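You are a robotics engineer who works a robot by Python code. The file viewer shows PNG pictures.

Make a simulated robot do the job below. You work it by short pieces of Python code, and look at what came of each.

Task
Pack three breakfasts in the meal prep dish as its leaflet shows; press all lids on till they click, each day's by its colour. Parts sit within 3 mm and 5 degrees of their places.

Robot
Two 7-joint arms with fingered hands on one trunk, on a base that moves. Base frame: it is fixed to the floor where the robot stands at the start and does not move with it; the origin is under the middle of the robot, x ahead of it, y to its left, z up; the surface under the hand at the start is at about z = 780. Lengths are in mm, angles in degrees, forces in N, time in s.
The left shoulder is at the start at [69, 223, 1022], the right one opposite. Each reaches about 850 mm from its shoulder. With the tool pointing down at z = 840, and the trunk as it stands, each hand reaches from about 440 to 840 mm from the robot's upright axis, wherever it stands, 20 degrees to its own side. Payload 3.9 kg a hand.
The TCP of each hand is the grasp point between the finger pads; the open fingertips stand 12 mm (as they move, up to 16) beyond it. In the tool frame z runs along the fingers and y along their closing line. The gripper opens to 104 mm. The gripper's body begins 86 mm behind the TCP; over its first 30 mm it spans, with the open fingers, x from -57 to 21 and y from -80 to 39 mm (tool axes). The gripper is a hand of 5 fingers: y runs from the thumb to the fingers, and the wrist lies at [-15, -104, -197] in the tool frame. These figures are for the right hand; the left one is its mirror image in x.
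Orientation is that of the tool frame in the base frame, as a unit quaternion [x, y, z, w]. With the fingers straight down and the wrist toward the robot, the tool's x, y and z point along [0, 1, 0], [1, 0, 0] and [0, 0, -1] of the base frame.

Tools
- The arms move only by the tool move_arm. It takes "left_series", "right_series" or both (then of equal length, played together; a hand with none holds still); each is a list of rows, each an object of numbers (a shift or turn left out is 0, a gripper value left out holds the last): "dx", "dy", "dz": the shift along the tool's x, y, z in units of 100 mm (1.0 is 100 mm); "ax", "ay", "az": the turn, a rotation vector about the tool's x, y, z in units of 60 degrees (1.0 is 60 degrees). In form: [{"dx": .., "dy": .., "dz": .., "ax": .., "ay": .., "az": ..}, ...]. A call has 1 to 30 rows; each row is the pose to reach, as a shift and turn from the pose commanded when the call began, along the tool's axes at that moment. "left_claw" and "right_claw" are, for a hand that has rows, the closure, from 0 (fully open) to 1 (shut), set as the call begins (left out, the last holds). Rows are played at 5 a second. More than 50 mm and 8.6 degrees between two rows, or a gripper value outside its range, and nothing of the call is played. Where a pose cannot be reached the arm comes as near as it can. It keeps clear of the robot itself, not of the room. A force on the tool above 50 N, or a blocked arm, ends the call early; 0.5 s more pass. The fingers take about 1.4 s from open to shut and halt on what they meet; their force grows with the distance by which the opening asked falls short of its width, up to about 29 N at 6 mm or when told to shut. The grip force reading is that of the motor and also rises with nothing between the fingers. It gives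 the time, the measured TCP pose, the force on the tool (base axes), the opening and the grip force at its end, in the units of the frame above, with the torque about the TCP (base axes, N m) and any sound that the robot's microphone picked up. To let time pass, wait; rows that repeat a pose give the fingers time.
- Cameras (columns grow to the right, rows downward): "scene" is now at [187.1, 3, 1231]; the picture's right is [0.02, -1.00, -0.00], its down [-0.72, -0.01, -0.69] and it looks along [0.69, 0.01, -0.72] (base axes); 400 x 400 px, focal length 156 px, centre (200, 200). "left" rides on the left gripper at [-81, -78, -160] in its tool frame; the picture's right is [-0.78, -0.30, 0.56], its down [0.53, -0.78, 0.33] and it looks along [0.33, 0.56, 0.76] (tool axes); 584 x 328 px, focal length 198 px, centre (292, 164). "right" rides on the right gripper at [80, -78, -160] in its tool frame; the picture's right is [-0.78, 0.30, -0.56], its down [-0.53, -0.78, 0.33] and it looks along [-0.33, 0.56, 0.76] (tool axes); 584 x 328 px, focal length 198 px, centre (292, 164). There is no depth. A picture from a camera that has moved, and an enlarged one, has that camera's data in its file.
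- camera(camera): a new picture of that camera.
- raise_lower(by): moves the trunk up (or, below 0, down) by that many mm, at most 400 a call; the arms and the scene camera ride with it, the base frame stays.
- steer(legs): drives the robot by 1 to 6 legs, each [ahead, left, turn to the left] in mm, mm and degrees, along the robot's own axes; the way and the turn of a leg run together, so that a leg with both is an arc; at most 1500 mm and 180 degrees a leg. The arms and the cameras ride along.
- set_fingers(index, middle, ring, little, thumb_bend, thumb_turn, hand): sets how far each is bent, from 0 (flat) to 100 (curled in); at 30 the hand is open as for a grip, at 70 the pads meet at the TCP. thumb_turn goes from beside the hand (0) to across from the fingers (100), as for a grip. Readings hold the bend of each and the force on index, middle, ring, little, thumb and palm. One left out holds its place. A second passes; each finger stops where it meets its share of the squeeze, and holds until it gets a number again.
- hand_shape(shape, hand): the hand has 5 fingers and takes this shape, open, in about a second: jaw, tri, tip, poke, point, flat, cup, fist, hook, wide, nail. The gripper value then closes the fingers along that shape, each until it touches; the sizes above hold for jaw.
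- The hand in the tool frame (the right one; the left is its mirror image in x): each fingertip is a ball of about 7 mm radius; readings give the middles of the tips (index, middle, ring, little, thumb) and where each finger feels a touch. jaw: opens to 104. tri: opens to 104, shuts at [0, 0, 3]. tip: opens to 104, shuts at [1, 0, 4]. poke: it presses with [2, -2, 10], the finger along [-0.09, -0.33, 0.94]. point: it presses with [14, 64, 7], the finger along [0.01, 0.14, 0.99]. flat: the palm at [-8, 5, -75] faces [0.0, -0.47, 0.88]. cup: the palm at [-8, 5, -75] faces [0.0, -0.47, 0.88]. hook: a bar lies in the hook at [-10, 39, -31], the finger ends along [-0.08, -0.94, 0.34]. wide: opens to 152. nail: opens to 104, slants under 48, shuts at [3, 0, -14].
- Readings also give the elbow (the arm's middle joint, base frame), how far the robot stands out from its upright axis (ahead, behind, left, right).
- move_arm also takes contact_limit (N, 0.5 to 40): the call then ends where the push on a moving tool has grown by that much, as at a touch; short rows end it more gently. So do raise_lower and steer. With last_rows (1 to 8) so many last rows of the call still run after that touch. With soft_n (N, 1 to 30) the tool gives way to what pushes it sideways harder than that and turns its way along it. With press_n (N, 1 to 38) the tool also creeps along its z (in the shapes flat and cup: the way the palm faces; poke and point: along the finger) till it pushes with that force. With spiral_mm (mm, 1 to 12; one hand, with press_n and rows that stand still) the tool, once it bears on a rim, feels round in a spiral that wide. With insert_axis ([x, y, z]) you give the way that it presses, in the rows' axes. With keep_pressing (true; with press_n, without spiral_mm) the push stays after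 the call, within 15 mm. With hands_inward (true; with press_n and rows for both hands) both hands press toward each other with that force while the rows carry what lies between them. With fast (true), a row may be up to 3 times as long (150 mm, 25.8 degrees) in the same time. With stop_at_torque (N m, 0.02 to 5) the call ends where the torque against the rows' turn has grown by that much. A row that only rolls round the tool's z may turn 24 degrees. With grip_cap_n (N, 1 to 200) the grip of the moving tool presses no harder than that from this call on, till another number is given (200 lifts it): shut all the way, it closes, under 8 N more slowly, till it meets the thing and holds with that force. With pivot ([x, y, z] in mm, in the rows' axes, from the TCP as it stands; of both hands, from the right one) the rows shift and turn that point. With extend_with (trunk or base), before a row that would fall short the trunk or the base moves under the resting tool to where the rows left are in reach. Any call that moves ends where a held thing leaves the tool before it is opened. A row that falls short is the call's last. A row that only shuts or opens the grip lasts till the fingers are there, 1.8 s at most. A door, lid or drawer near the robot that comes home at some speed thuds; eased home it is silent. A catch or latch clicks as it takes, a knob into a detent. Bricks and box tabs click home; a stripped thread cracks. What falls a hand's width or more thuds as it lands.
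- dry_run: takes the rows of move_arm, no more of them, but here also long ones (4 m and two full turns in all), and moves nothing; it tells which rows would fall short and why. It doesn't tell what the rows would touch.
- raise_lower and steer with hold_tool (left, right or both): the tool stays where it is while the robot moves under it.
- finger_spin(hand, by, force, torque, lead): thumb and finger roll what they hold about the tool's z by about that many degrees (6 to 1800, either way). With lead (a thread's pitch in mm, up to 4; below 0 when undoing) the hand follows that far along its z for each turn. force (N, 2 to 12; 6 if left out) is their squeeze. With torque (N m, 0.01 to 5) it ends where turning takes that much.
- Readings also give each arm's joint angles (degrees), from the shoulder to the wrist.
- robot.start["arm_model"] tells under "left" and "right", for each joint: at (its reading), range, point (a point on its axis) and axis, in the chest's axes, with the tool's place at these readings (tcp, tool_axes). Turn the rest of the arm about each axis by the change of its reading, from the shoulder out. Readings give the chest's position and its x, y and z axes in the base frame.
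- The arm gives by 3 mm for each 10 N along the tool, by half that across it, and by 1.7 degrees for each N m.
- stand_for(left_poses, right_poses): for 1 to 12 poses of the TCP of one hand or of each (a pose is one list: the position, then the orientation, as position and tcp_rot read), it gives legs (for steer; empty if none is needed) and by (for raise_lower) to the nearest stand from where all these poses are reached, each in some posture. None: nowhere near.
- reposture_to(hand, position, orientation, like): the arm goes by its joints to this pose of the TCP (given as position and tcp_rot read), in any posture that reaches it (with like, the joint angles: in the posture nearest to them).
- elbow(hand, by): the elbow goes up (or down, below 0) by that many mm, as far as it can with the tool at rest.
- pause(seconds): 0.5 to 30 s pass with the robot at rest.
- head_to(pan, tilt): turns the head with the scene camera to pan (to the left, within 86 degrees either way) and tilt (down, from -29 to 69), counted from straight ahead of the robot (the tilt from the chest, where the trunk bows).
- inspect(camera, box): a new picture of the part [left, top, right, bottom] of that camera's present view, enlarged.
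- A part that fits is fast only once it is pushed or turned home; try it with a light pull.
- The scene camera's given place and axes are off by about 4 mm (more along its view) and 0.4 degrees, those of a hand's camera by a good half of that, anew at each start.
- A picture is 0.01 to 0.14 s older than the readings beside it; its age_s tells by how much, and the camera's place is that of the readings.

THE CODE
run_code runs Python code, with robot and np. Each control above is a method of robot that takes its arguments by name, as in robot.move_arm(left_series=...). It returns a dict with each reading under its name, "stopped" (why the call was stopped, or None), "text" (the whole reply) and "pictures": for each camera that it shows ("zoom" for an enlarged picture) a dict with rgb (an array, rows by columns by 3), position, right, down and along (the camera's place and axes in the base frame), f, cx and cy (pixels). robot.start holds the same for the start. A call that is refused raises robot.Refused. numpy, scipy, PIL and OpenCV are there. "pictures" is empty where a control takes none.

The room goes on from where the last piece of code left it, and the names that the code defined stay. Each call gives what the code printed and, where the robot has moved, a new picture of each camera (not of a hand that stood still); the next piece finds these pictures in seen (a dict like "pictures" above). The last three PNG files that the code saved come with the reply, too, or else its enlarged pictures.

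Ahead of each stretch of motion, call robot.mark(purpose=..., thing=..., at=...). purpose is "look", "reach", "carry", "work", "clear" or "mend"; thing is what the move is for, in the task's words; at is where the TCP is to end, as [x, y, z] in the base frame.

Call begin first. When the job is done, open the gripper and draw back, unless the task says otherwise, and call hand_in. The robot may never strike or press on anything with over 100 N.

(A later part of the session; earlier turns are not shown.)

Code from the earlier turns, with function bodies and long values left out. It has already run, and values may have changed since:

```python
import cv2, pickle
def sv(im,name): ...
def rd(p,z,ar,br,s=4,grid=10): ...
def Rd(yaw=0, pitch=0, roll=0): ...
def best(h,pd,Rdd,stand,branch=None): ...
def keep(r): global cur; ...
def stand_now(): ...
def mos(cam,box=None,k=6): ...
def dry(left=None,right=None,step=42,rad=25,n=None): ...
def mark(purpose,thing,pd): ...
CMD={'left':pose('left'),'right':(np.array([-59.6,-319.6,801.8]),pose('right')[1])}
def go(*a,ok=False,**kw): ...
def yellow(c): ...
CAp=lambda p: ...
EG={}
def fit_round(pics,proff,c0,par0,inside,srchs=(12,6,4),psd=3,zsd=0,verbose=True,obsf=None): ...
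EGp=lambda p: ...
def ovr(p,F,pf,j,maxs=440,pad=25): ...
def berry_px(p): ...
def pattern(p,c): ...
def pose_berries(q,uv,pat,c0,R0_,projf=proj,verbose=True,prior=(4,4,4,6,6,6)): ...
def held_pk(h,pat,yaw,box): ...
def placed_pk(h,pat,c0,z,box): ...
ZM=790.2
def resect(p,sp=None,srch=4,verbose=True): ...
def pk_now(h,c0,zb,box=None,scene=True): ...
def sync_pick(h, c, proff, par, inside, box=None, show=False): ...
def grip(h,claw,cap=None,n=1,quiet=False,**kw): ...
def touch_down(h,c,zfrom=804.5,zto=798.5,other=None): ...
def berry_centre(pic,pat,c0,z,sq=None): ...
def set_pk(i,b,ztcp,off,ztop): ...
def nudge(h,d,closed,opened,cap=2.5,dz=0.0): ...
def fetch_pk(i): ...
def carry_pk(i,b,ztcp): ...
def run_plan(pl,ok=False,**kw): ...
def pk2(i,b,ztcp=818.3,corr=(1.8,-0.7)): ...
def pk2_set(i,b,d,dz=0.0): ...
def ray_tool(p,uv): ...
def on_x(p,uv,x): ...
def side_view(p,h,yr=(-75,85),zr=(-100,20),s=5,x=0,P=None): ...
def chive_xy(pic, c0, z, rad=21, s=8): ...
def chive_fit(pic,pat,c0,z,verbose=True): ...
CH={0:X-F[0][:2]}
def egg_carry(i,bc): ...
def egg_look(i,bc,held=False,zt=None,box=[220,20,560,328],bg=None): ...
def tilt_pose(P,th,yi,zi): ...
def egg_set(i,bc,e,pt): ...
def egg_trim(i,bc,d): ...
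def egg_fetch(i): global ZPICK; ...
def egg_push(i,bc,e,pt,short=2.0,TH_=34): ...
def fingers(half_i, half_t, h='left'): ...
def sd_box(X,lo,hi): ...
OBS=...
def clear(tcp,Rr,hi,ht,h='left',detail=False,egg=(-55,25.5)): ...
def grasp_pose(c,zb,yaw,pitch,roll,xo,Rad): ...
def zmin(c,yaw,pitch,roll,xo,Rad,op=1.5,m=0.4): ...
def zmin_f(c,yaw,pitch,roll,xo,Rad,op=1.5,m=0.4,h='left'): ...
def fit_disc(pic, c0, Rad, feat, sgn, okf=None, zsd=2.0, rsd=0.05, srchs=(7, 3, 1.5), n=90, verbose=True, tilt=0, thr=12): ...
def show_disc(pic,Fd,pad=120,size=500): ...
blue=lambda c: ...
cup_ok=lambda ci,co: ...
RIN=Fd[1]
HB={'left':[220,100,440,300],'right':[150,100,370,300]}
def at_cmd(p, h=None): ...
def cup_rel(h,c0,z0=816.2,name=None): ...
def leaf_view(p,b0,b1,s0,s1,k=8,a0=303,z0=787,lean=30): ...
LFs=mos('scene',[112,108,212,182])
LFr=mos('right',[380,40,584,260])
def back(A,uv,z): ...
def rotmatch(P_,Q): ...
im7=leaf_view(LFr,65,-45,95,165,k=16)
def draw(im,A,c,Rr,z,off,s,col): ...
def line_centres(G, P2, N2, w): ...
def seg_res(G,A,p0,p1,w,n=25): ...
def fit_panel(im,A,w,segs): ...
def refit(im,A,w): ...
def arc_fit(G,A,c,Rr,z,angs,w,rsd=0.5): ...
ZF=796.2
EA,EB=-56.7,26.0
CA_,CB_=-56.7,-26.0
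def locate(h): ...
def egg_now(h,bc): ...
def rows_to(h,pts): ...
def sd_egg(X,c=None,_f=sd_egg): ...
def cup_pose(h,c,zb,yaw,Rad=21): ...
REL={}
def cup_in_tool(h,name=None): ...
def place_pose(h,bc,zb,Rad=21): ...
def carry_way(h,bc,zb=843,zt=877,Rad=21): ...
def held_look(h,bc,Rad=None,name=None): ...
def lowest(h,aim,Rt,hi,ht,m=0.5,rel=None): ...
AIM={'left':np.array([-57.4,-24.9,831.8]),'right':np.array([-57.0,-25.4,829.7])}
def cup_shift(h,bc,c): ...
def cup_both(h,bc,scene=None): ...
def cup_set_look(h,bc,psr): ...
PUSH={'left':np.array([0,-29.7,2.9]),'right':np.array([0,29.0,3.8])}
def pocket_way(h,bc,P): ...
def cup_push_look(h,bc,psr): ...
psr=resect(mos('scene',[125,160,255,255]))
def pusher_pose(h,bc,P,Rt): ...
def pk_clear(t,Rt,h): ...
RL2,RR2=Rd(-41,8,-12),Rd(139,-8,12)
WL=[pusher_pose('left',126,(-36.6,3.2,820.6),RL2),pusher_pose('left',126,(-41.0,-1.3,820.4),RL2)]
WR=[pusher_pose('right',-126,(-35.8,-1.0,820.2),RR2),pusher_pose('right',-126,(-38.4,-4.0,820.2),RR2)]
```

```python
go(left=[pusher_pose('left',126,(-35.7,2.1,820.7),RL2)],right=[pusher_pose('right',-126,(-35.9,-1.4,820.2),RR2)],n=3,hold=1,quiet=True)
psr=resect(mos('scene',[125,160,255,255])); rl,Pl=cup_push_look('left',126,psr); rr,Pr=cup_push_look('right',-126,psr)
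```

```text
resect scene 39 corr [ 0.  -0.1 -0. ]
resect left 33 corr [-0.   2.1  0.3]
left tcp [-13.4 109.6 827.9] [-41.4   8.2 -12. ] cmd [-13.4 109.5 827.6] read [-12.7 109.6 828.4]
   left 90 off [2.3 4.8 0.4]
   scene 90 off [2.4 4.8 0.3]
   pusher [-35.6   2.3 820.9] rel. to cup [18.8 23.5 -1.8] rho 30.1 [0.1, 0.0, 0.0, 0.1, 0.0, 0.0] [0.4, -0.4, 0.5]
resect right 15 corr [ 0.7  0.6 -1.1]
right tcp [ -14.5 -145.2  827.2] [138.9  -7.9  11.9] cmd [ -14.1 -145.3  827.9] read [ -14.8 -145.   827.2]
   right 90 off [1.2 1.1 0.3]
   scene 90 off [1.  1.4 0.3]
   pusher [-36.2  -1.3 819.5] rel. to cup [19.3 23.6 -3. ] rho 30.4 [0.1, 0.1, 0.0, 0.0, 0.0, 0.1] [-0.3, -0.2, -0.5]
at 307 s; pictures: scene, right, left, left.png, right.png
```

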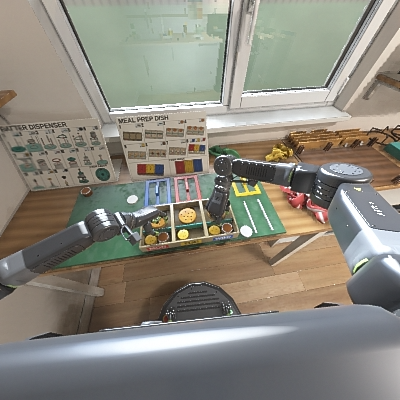

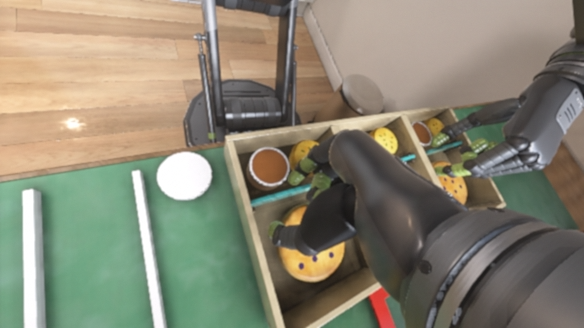

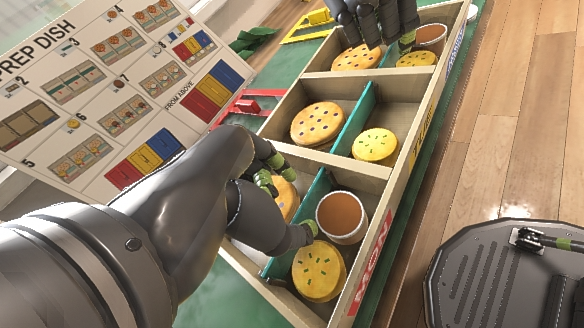

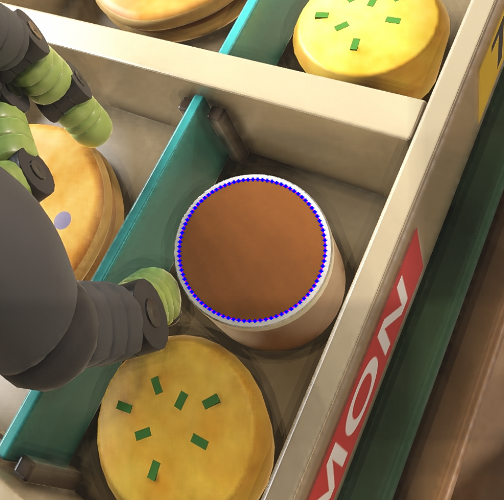

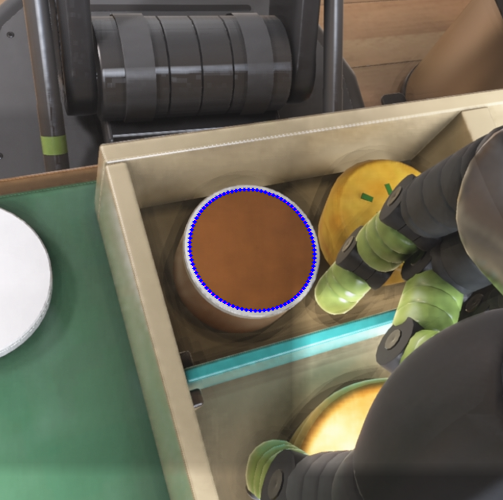

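```python
go(left=[(CMD['left'][0]+[-3.6,-5.2,0],None)],right=[(CMD['right'][0]+[-2.3,-2.8,0],None)],n=3,hold=1,quiet=True)
psr=resect(mos('scene',[125,160,255,255])); rl,Pl=cup_push_look('left',126,psr); rr,Pr=cup_push_look('right',-126,psr)
```

```text
resect scene 37 corr [ 0.1 -0.  -0.1]
resect left 30 corr [-0.2  0.8  0.5]
left tcp [-17.4 104.1 827.3] [-41.4   8.1 -12.1] cmd [-17.  104.4 827.9] read [-16.5 103.1 826.4]
   left 90 off [-0.8  0.5  0.4]
   scene 90 off [-0.9  0.6  0.3]
   pusher [-39.6  -3.2 820.3] rel. to cup [18.  22.3 -2.3] rho 28.7 [0.0, 0.0, 0.0, 0.0, 0.0, 0.1] [-0.1, -0.4, -0.1]
resect right 15 corr [ 0.8  0.7 -1.8]
right tcp [ -16.2 -148.1  827.5] [138.8  -7.9  11.9] cmd [ -16.8 -148.   827.2] read [ -16.7 -147.7  826.5]
   right 90 off [0.6 0.5 0.3]
   scene 90 off [0.5 0.7 0.3]
   pusher [-38.   -4.1 819.8] rel. to cup [18.1 21.4 -2.7] rho 28.1 [0.1, 0.0, 0.0, 0.0, 0.1, 0.1] [0.4, -0.4, 1.3]
at 308 s; pictures: scene, left, left.png, right.png
```

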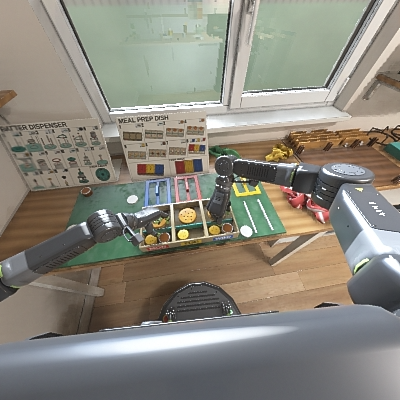

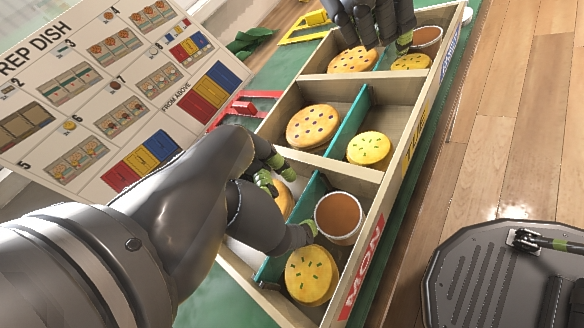

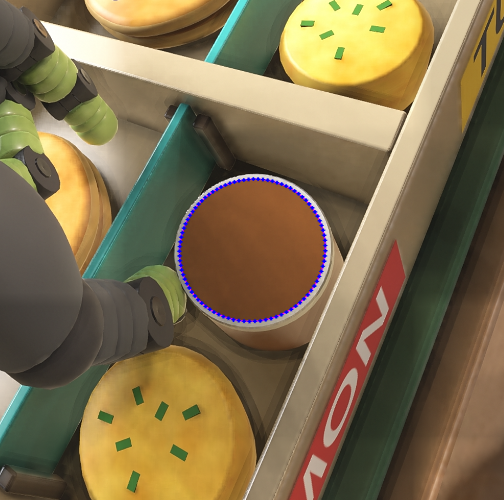

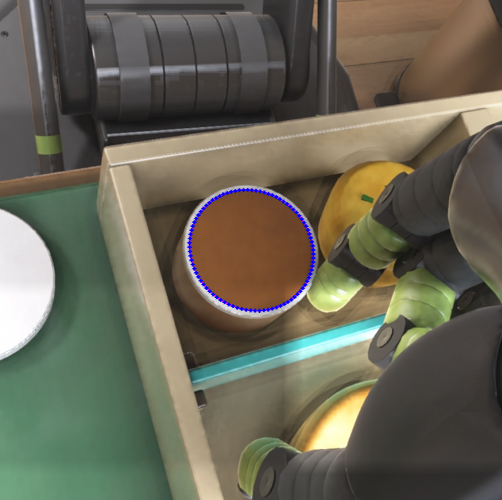

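```python
OBS['div']=((-24.3,-57,796),(-20.3,57,828.5))
res=[]
for yaw in np.arange(-134,-120,1.5):
    for L in np.arange(3,8.1,0.5):
        for sd in (-1,0,1):
          for pit in (0,4):
            u=-np.array([np.cos(np.radians(yaw)),np.sin(np.radians(yaw))]); c=np.array([-56.7,-25.8])+L*u+sd*np.array([-u[1],u[0]])
            t,Rr,_,_=grasp_pose(c,819.3,yaw,pit,0,0,21); t=t+Rr@[0,0.7,0]; res.append((clear(t,Rr,28.2,29.7),yaw,L,sd,pit))
res.sort(reverse=True); print([tuple(round(float(v),1) for v in r) for r in res[:10]])
print([tuple(round(float(v),1) for v in r) for r in res if r[3]==0 and r[4]==0][:4])
for y in (-128,):
    for pit in (0,18): print(y,pit,best('left',(-55,-25,830),Rd(y,pit),stand_now()+(0,),-1)[0])
p_=CMD['left'][0]
dry(left=[((p_[0],p_[1],875),None),((245.7,470.4,870),Rd(-10)),((245.7,470.4,816),None),((245.7,470.4,877),None),((-53,-21,877),Rd(-128)),((-53,-21,823),None),((-57,-26,830),Rd(-128,18))],n=30,rad=10)
```

```text
[(0.5, -126.5, 7.0, 1.0, 4.0), (0.4, -125.0, 7.0, 0.0, 4.0), (0.3, -126.5, 8.0, 0.0, 0.0), (0.3, -126.5, 6.5, 1.0, 4.0), (0.3, -125.0, 7.5, 0.0, 4.0), (0.3, -126.5, 7.5, 0.0, 0.0), (0.3, -125.0, 7.5, 1.0, 0.0), (0.2, -125.0, 8.0, 0.0, 0.0), (0.2, -126.5, 7.5, 1.0, 4.0), (0.2, -125.0, 8.0, 1.0, 0.0)]
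[(0.3, -126.5, 8.0, 0.0, 0.0), (0.3, -126.5, 7.5, 0.0, 0.0), (0.2, -125.0, 8.0, 0.0, 0.0), (-0.1, -126.5, 7.0, 0.0, 0.0)]
-128 0 47.556796618402196
-128 18 46.522988653843214
30 rows: every row is in reach
left fingertips at the last pose, as now bent (base frame): [[392.0, 3.0, 835.0], [436.0, 21.0, 873.0], [450.0, 11.0, 880.0], [458.0, 3.0, 886.0], [439.0, 34.0, 818.0]]
at 308 s; pictures: scene
```

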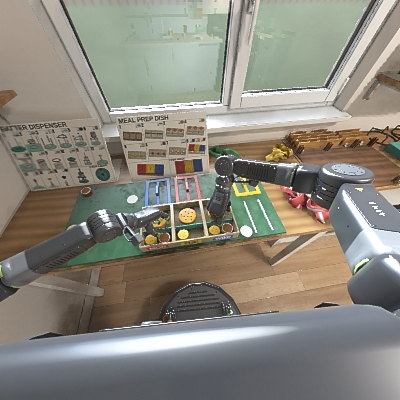

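```python
GPC={'left':(-12,4.3),'right':(12,-4.3)}
def cap_pose(h,c,zb,yaw): t,Rr,_,_=grasp_pose(c,zb,yaw,0,GPC[h][0],GPC[h][1],24.1); return t,Rr
ps=mos('scene',[225,195,275,250]); 
white=lambda c:(c[...,2]>140)&(c[...,2]>0.8*c[...,0])&(c[...,0]>0.85*c[...,1])
F=fit_round([ps],CAp,(-72,-230.5,ZM),(24.1,24.1,8.8),white,psd=0.3); CAP2=F[0][:2]
sv(rd(ps,790,(-125,-10),(-300,-170),s=6,grid=10),'a.png')
p_=CMD['right'][0]
for y in (15,25,32):
    t,Rr=cap_pose('right',CAP2,797.4,y); t2,R2=cap_pose('right',(-56.2,-151.4),830,130)
    print(y,[float(round(best('right',t+[0,0,dz],Rr,stand_now()+(0,),-1)[0])) for dz in(0,40,70)])
    dry(right=[((p_[0],p_[1],872),None),((t[0],t[1],868),Rr),(t,None),((t[0],t[1],868),None),((t2[0],t2[1],868),R2),(t2,None)],n=30,rad=10)
```

```text
n [89] med 0.08 c [ -71.9 -230.6  790.2] par [24.  24.1  8.7]
15 [21.0, 16.0, 13.0]
30 rows: every row is in reach
right fingertips at the last pose, as now bent (base frame): [[368.0, -72.0, 829.0], [398.0, -95.0, 878.0], [415.0, -92.0, 881.0], [428.0, -88.0, 886.0], [389.0, -127.0, 830.0]]
25 [24.0, 20.0, 17.0]
30 rows: every row is in reach
right fingertips at the last pose, as now bent (base frame): [[368.0, -72.0, 829.0], [398.0, -95.0, 878.0], [415.0, -92.0, 881.0], [428.0, -88.0, 886.0], [389.0, -127.0, 830.0]]
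32 [27.0, 23.0, 20.0]
30 rows: every row is in reach
right fingertips at the last pose, as now bent (base frame): [[368.0, -72.0, 829.0], [398.0, -95.0, 878.0], [415.0, -92.0, 881.0], [428.0, -88.0, 886.0], [389.0, -127.0, 830.0]]
at 308 s; pictures: scene, a.png
```

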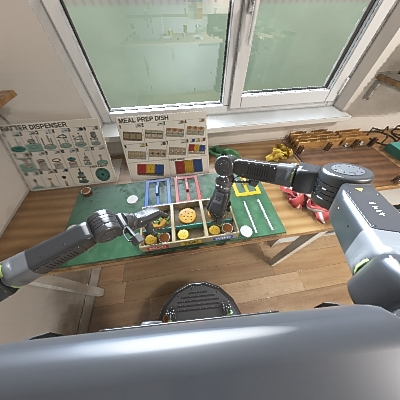

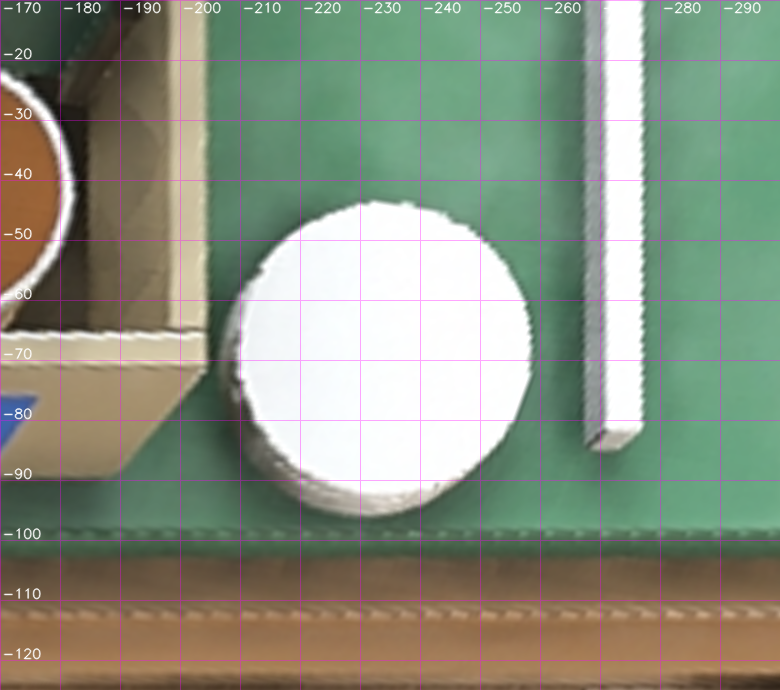

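```python
CUP0=np.array([245.7,470.4]); pl_,pr_=CMD['left'][0],CMD['right'][0]
gL,RL,_,_=grasp_pose(CUP0,813.4,-10,0,0,0,21); gR,RR=cap_pose('right',CAP2,797.4,40)
WL=[((pl_[0]+2,pl_[1]+3,874),None),((gL[0],gL[1],868),RL),((gL[0],gL[1],838),None)]
WR=[((pr_[0]+2,pr_[1]+3,874),None),((gR[0],gR[1],870),RR),((gR[0],gR[1],846),None)]
mark('reach','syrup cup',gL)
go(left=WL,right=WR,rad=16,hold=1,quiet=True)
RIN=19.3
c1,c2=cup_rel('left',CUP0); c=c1*0.3+c2*0.7
gL,RL,_,_=grasp_pose(c,c[2]-3.4,-10,0,0,0,21); gL=gL+RL@[0,0.7,0]
go(left=[(gL,RL)],step=9,left_claw=0.49,quiet=True)
a_,b_=cup_rel('left',c,c[2],name='left.png'); print('in tool',(CMD['left'][1].T@(a_*0.3+b_*0.7-CMD['left'][0])).round(1),'wanted',(CMD['left'][1].T@(c-CMD['left'][0])).round(1),cur['left_fingertips'])
ps=mos('scene',[125,160,255,255]); psr=resect(ps); sv(ps['rgb'],'b.png')
for b in (126,0,-126):
    F=fit_round([psr],EGp,(EA,b+EB,ZF),EG[1][1],yellow,psd=0.1,srchs=(6,4),verbose=False); print('egg',b,(F[0][:2]-[EA,b+EB]).round(1)); chive_fit(psr,CH[1]-[0.72,-0.69],np.array([EA,b+EB]),ZF+27.4)
for b in (126,-126): fit_disc(psr,(CA_,b+CB_,822.5),RIN,blue,1,cup_ok,zsd=0.1,rsd=0.1,srchs=(4,2.5),thr=6)
```

```text
disc n 80 med 0.02 c [243.98, 468.89, 818.87] R 19.31 
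n [98] med 0.11 c [244.7 469.4 791.5] par [20.6 21.1 26. ]
 disc n 90 med 0.03 c [243.06, 469.1, 817.8] R 19.3 
n [84] med 0.12 c [244.1 469.7 790.2] par [20.6 21.1 26. ]
in tool [ 0.2 -1.5  1.2] wanted [-0.  -0.7 -0. ] [[-0.2, 32.5, 3.9], [8.3, -3.4, -46.9], [24.4, -5.5, -54.5], [36.4, -8.7, -61.4], [0.0, -33.3, 3.7]]
resect scene 58 corr [ 0.1 -0.   0.2]
egg 126 [0.7 0.6]
 chives 7 stretch [0.999, 0.994] turn -0.3 off [0.18, 0.98]
egg 0 [0.9 0.3]
 chives 7 stretch [0.984, 0.981] turn -2.2 off [0.46, 0.64]
egg -126 [-0.7  1.3]
 chives 7 stretch [0.985, 0.972] turn -1.4 off [-0.78, 1.42]
 disc n 90 med 0.1 c [-57.58, 100.59, 822.5] R 19.17 
 disc n 90 med 0.09 c [-56.42, -151.54, 822.49] R 19.14
at 313 s; pictures: scene, right, left, left.png, b.png
```

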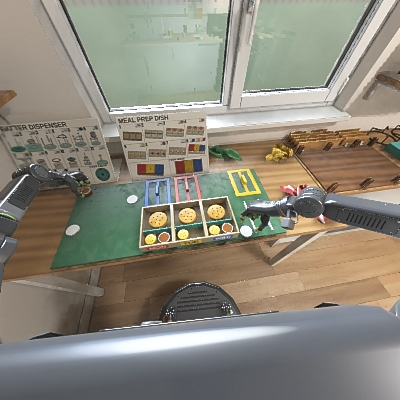

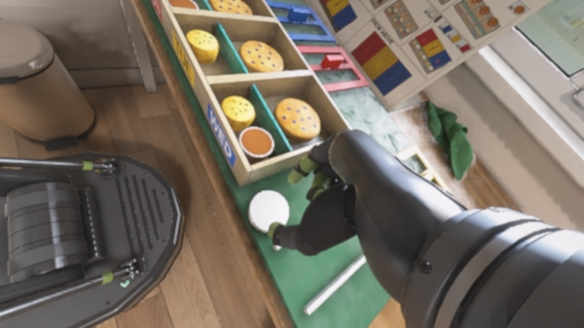

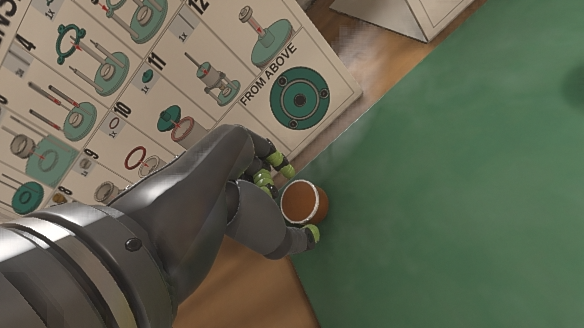

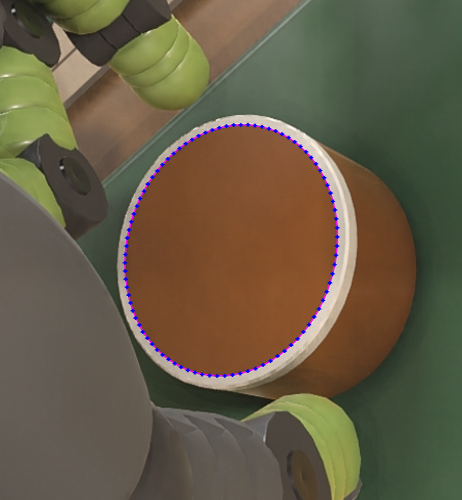

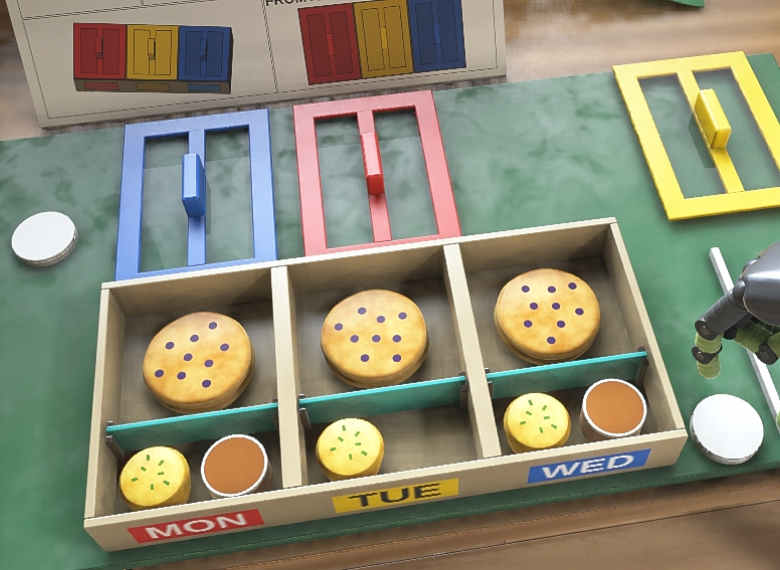

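```python
run_plan({'left_series':rows_to('left',[CMD['left'][0]+RL@[0,-0.6,0.8]]*3)},left_claw=0.70,grip_cap_n=5)
def cup_in_tool(h,x0,name=None):
    p=mos(h,HB[h]); q=at_cmd(p); c0=CMD[h][0]+CMD[h][1]@[x0,0,1]
    Fd=fit_disc(q,c0,RIN+0.15,blue,1,cup_ok,zsd=2.0,rsd=0.02,tilt=3)
    REL[h]=CMD[h][1].T@(Fd[0]-CMD[h][0]); ft=cur[h+'_fingertips']; print(h,'in tool',REL[h].round(2).tolist(),'gap',cur[h+'_finger_gap'],cur[h+'_finger forces'],ft[0],ft[4],cur[h+'_ft_force'])
cup_in_tool('left',0)
YB=-126.5; U_=-np.array([np.cos(np.radians(YB)),np.sin(np.radians(YB))]); SET=np.array([-56.7,-25.8])+7.0*U_
RB=Rd(YB); t=np.r_[SET,845]-RB@REL['left']; p_=CMD['left'][0]
mark('carry','syrup cup',t+[0,0,-22])
go(left=[((p_[0]-3,p_[1],878),None),((t[0],t[1],878),RB),(t,None)],rad=18,step=38,hold=1,quiet=True)
AIM['left']=np.r_[SET,824.0]; cl,Rl=cup_both('left',0)
```

```text
disc n 86 med 0.02 c [243.13, 470.15, 817.76] R 19.45 [ 0.8 -0.5]
left in tool [0.65, -1.6, -0.68] gap 39.1 [3.9, 0.0, 0.0, 0.0, 3.8, 0.0] [-0.3, 23.3, 3.9] [0.0, -28.2, 3.2] [0.1, -1.8, -0.4]
resect left 11 corr [1.  0.2 0.4]
left tcp [-54.6 -22.3 844. ] [-126.6   -0.     0.1] cmd [-54.  -21.1 844.3] read [-53.2 -21.6 844.8]
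 disc n 86 med 0.02 c [-53.0, -21.87, 844.41] R 19.4 [0.3 0. ]
  cup off [ 3.7  4.1 22.2] in tool [ 1.  -1.4 -0.4] tips 23.3 -28.2 [4.2, 0.1, 0.0, 0.0, 4.2, 0.1] [-0.1, -0.3, -0.7]
  clear now {}
resect scene 40 corr [-0.  -0.1  0.2]
 disc n 57 med 0.09 c [-53.19, -21.66, 844.36] R 19.22 
  => to aim [  0.5   1.6 -20.4]
at 319 s; pictures: scene, left, left.png
```

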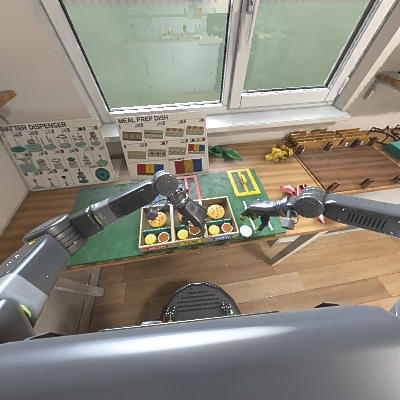

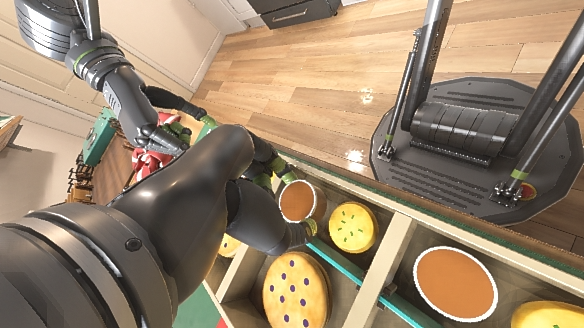

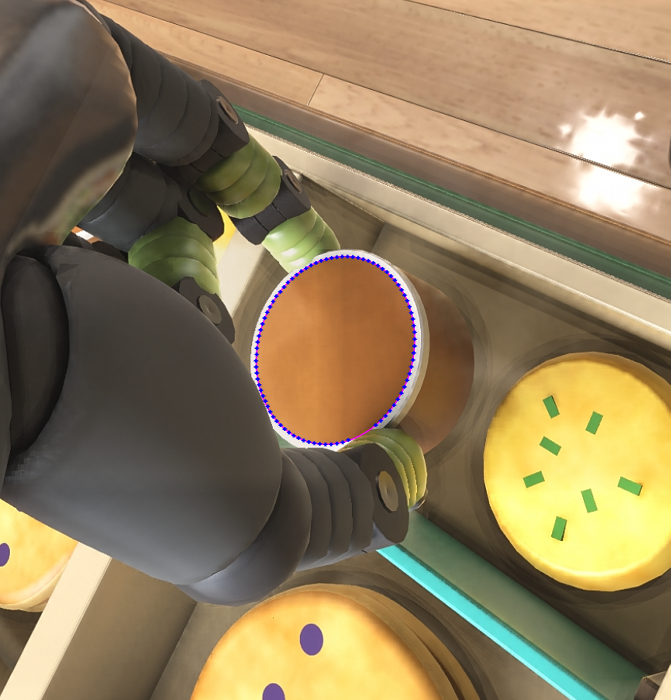

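```python
def best_set(ztop):
    res=[]
    for da in np.arange(1.5,6.1,0.25):
        for db in np.arange(3,7.6,0.25):
            c=np.array([-56.7+da,-26+db,ztop]); res.append((clear(c-Rl@REL['left'],Rl,27.9,29.5),da,db))
    return max(res)
for z in (822.5,823.5,824.5): print(z,best_set(z))
m_,da,db=best_set(823.5); AIM['left']=np.array([-56.7+da,-26+db,824.0])
go(left=cup_shift('left',0,cl),step=6,quiet=True,contact_limit=3)
cl,Rl=cup_both('left',0)
```

```text
822.5 (np.float64(0.487955497014223), np.float64(5.75), np.float64(7.5))
823.5 (np.float64(0.6778758686219364), np.float64(5.75), np.float64(7.5))
824.5 (np.float64(0.7777135851793702), np.float64(5.75), np.float64(7.5))
resect left 12 corr [0.4 0.1 1. ]
left tcp [-52.5 -17.1 824.7] [-126.6    0.1    0.1] cmd [-52.5 -19.  823.6] read [-52.9 -17.6 823.7]
 disc n 86 med 0.03 c [-50.89, -16.71, 825.03] R 19.4 [ 0.3 -0.1]
  cup off [5.8 9.3 2.8] in tool [ 1.1 -1.3 -0.3] tips 23.3 -28.2 [4.2, 0.1, 0.1, 0.0, 4.2, 0.0] [0.3, 0.0, 0.0]
  clear now {'I:front': 2.8, 'T:div': 1.8, 'T:egg': 1.1}
resect scene 41 corr [ 0.  -0.   0.2]
 disc n 55 med 0.09 c [-51.64, -16.89, 824.96] R 19.16 
  => to aim [ 0.2 -1.7 -1. ]
at 321 s; pictures: scene, left, left.png
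```

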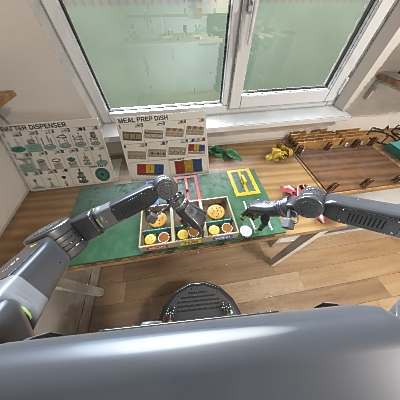

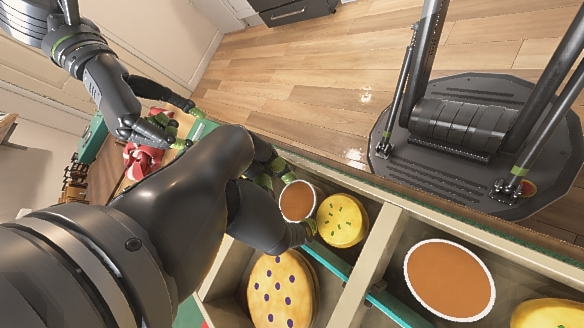

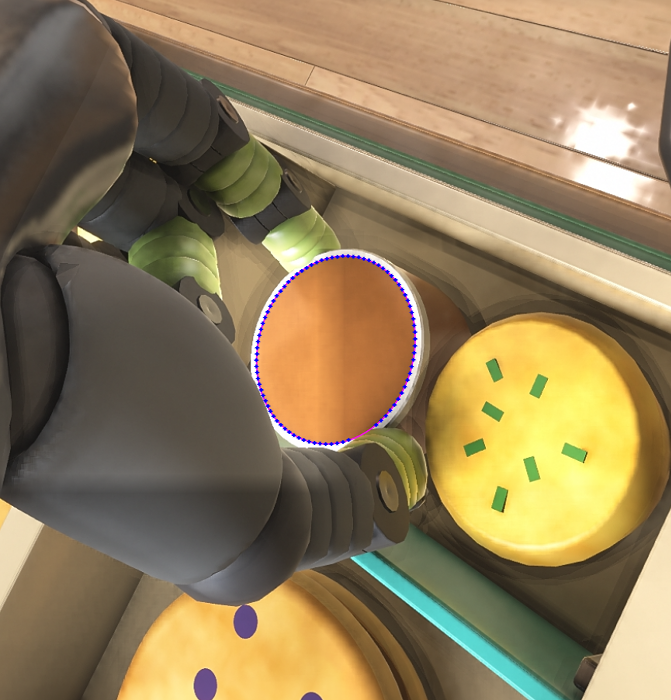

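```python
AIM['left']=np.array([-51.2,-18.8,822.9])
go(left=cup_shift('left',0,cl),n=1,hold=1,quiet=True); print(cur['left_ft_force'])
run_plan({'left_series':[dict(dx=0.0)]*2},left_claw=0.585,ok=True); print(cur['stopped'],cur['left_fingertips'],cur['left_finger forces'],cur['left_ft_force'])
PUSH['left']=np.array([0,-29.5,2.9])
psr=resect(mos('scene',[125,160,255,255]))
def cup_push_look(h,bc,psr,c1=(0,0)):
    pr,Rt=locate(h); c0=np.array((CA_,bc+CB_,822.5)); res=[]
    for pp,zs in ((pr,0.3),(psr,0.1)):
        try:
            Fd=fit_disc(pp,c0+[c1[0],c1[1],0],RIN,blue,1,cup_ok,zsd=zs,rsd=0.1,srchs=(5,3,2),thr=6,verbose=False); res.append((len(Fd[2]),Fd[0])); print('  ',pp['cam'],len(Fd[2]),'off',(Fd[0]-c0).round(1))
            if pp is pr: sv(show_disc(pr,Fd,pad=330,size=600),h+'.png')
        except Exception as e: print('  ',pp['cam'],'failed')
    P=CMD[h][0]+Rt@PUSH[h]; c=res[0][1]; print('   pusher',(P-[0,bc,0]).round(1),'rel. to cup',(P-c).round(1),'rho',np.linalg.norm((P-c)[:2]).round(1),cur[h+'_finger forces'],cur[h+'_ft_force'])
    chive_fit(pr,CH[1]-[0.72,-0.69],np.array([EA,bc+EB]),ZF+27.4); return res,P
rl,Pl=cup_push_look('left',0,psr,(5.5,7.2))
```

```text
[-0.2, 1.1, -0.2]
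None [[-0.2, 28.6, 4.1], [9.5, -4.7, -47.9], [24.8, -6.1, -58.5], [37.3, -7.2, -65.0], [0.0, -30.0, 3.3]] [0.1, 0.1, 0.0, 0.0, 0.0, 0.0] [0.5, 0.0, 0.1]
resect scene 39 corr [-0.1 -0.1  0.2]
resect left 12 corr [0.8 0.2 1.4]
left tcp [-52.1 -18.9 822.9] [-126.6    0.1    0.1] cmd [-52.5 -19.2 822.6] read [-51.8 -19.1 821.3]
   left 87 off [6.4 7.  0.2]
   scene 59 off [ 5.8  7.2 -0. ]
   pusher [-34.5   4.8 819.9] rel. to cup [15.8 23.8 -2.8] rho 28.6 [0.1, 0.1, 0.0, 0.0, 0.0, 0.0] [0.5, 0.0, 0.1]
 chives 7 stretch [0.998, 0.992] turn -2.1 off [1.05, 0.58]
at 323 s; pictures: scene, left, left.png
```

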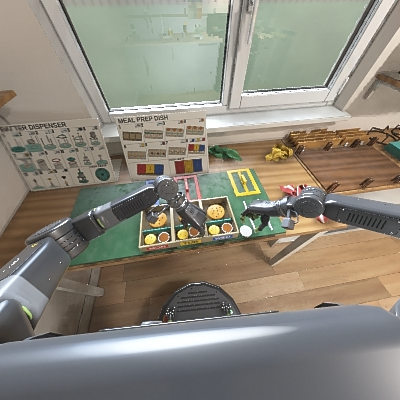

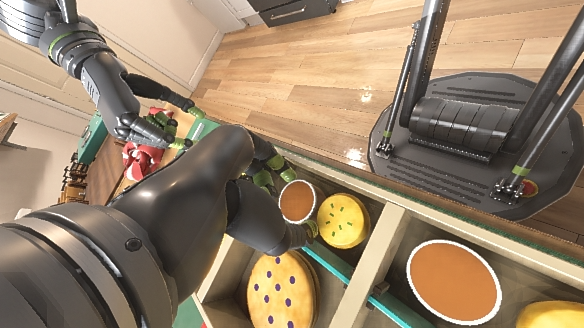

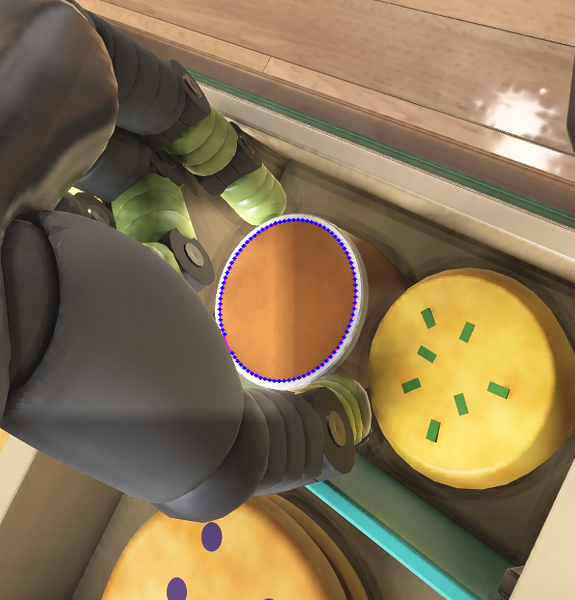

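```python
P0=Pl.copy(); P1=np.array([-39.1,-2.5,819.2])
for TT,e1,e2 in ((18,1,1),(20,1,1),(22,1.0,1.0),(20,1.2,1)):
    out=[]
    for s in np.linspace(0,1,6):
        t,Rt=pusher_pose('left',0,P0+(P1-P0)*s**e2,Rd(YB,TT*s**e1)); d=clear(t,Rt,28.4,29.7,'left',True); k=min(d,key=d.get); out.append((k,float(d[k])))
    print(TT,e1,out)
```

```text
18 1 [('T:div', 0.0), ('T:div', 0.5), ('T:div', 0.7), ('T:div', 0.9), ('T:div', 1.1), ('T:div', 1.0)]
20 1 [('T:div', 0.0), ('T:div', 0.5), ('T:div', 0.6), ('T:div', 0.7), ('T:div', 0.8), ('T:div', 0.6)]
22 1.0 [('T:div', 0.0), ('T:div', 0.4), ('T:div', 0.4), ('T:div', 0.5), ('T:div', 0.4), ('T:div', 0.1)]
20 1.2 [('T:div', 0.0), ('T:div', 0.6), ('T:div', 0.8), ('T:div', 0.9), ('T:div', 0.9), ('T:div', 0.6)]
at 323 s; pictures: none, as the robot has not moved
```

```python
mark('work','syrup cup',pusher_pose('left',0,P1,Rd(YB,18))[0])
W=[pusher_pose('left',0,P0+(P1-P0)*0.88*s**0.85,Rd(YB,17*s)) for s in np.linspace(0.2,1,5)]
go(left=W,rad=0,step=24,hold=1,quiet=True,contact_limit=4)
psr=resect(mos('scene',[125,160,255,255])); rl,Pl=cup_push_look('left',0,psr,(2,1.5))
print({k:float(v) for k,v in clear(*CMD['left'],28.4,29.7,'left',True).items()})
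```

```text
resect scene 35 corr [0.  0.  0.2]
resect left 10 corr [ 1.3  0.6 -0.4]
left tcp [-55.1 -23.7 830.9] [-126.6   17.1    0. ] cmd [-54.8 -23.6 830.7] read [-55.3 -24.6 830.8]
   left 90 off [1.9 1.  0.2]
   scene 60 off [ 1.3  1.1 -0. ]
   pusher [-38.8  -1.8 819.5] rel. to cup [16.1 23.2 -3.2] rho 28.2 [0.0, 0.0, 0.1, 0.1, 0.1, 0.0] [0.0, 0.2, 0.1]
 chives 7 stretch [0.997, 0.991] turn -2.1 off [1.03, 0.73]
{'I:right': 3.2, 'T:div': 1.2, 'T:egg': 3.6}
at 324 s; pictures: scene, left, left.png
```

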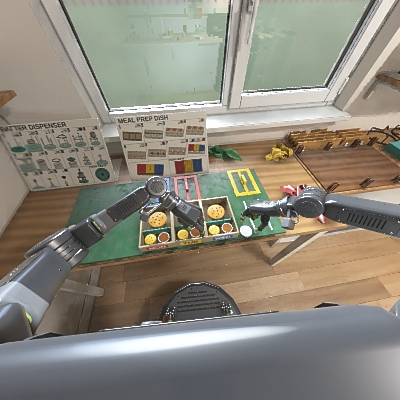

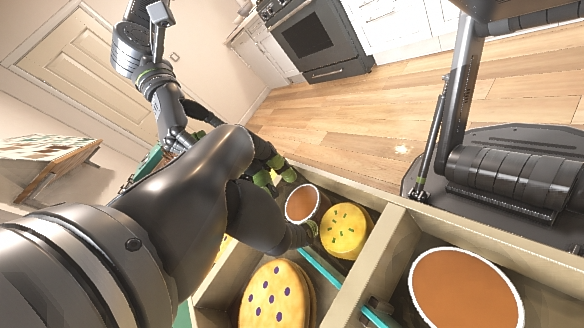

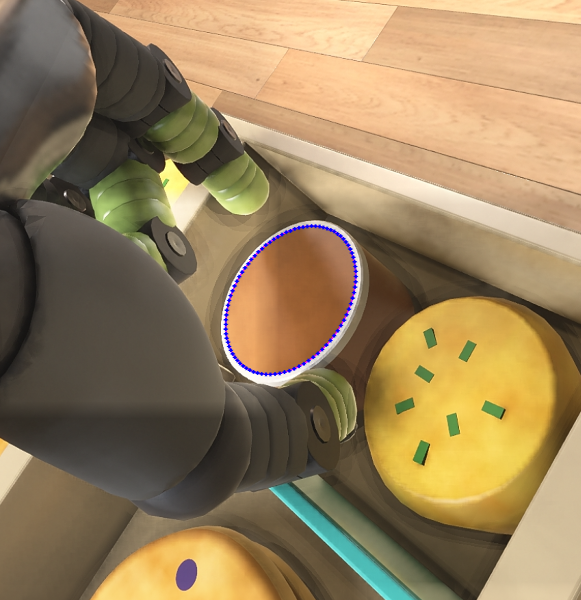

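```python
go(left=[(CMD['left'][0]+[-1.2,-0.8,0],None)],n=1,hold=1,quiet=True)
psr=resect(mos('scene',[125,160,255,255])); rl,Pl=cup_push_look('left',0,psr,(1,0.5))
pc_=mos('right',[230,170,310,250]); sv(cv2.resize(pc_['rgb'],None,fx=1.6,fy=1.6,interpolation=cv2.INTER_CUBIC),'a.png')
sv(np.hstack([leaf_view(LFr,-5,-45,160,185,k=24),cv2.resize(im7[440:740,780:1080],(600,600),interpolation=cv2.INTER_CUBIC)]),'b.png')
im8=leaf_view(LFs,-40,-150,90,160,k=16); sv(im8,'c.png')
```

```text
resect scene 35 corr [-0.   0.   0.2]
resect left 10 corr [-0.   1.5  1.8]
left tcp [-55.4 -24.  830.5] [-126.5   17.2   -0.1] cmd [-56.3 -24.5 830.9] read [-55.9 -24.3 830.3]
   left 90 off [1.7 0.5 0.2]
   scene 59 off [ 0.9  0.7 -0. ]
   pusher [-39.2  -2.  819. ] rel. to cup [15.9 23.5 -3.7] rho 28.3 [0.0, 0.0, 0.0, 0.0, 0.2, 0.0] [-0.4, 1.0, -0.3]
 chives 7 stretch [0.998, 0.992] turn -2.1 off [1.14, 0.65]
at 325 s; pictures: scene, a.png, b.png, c.png
```

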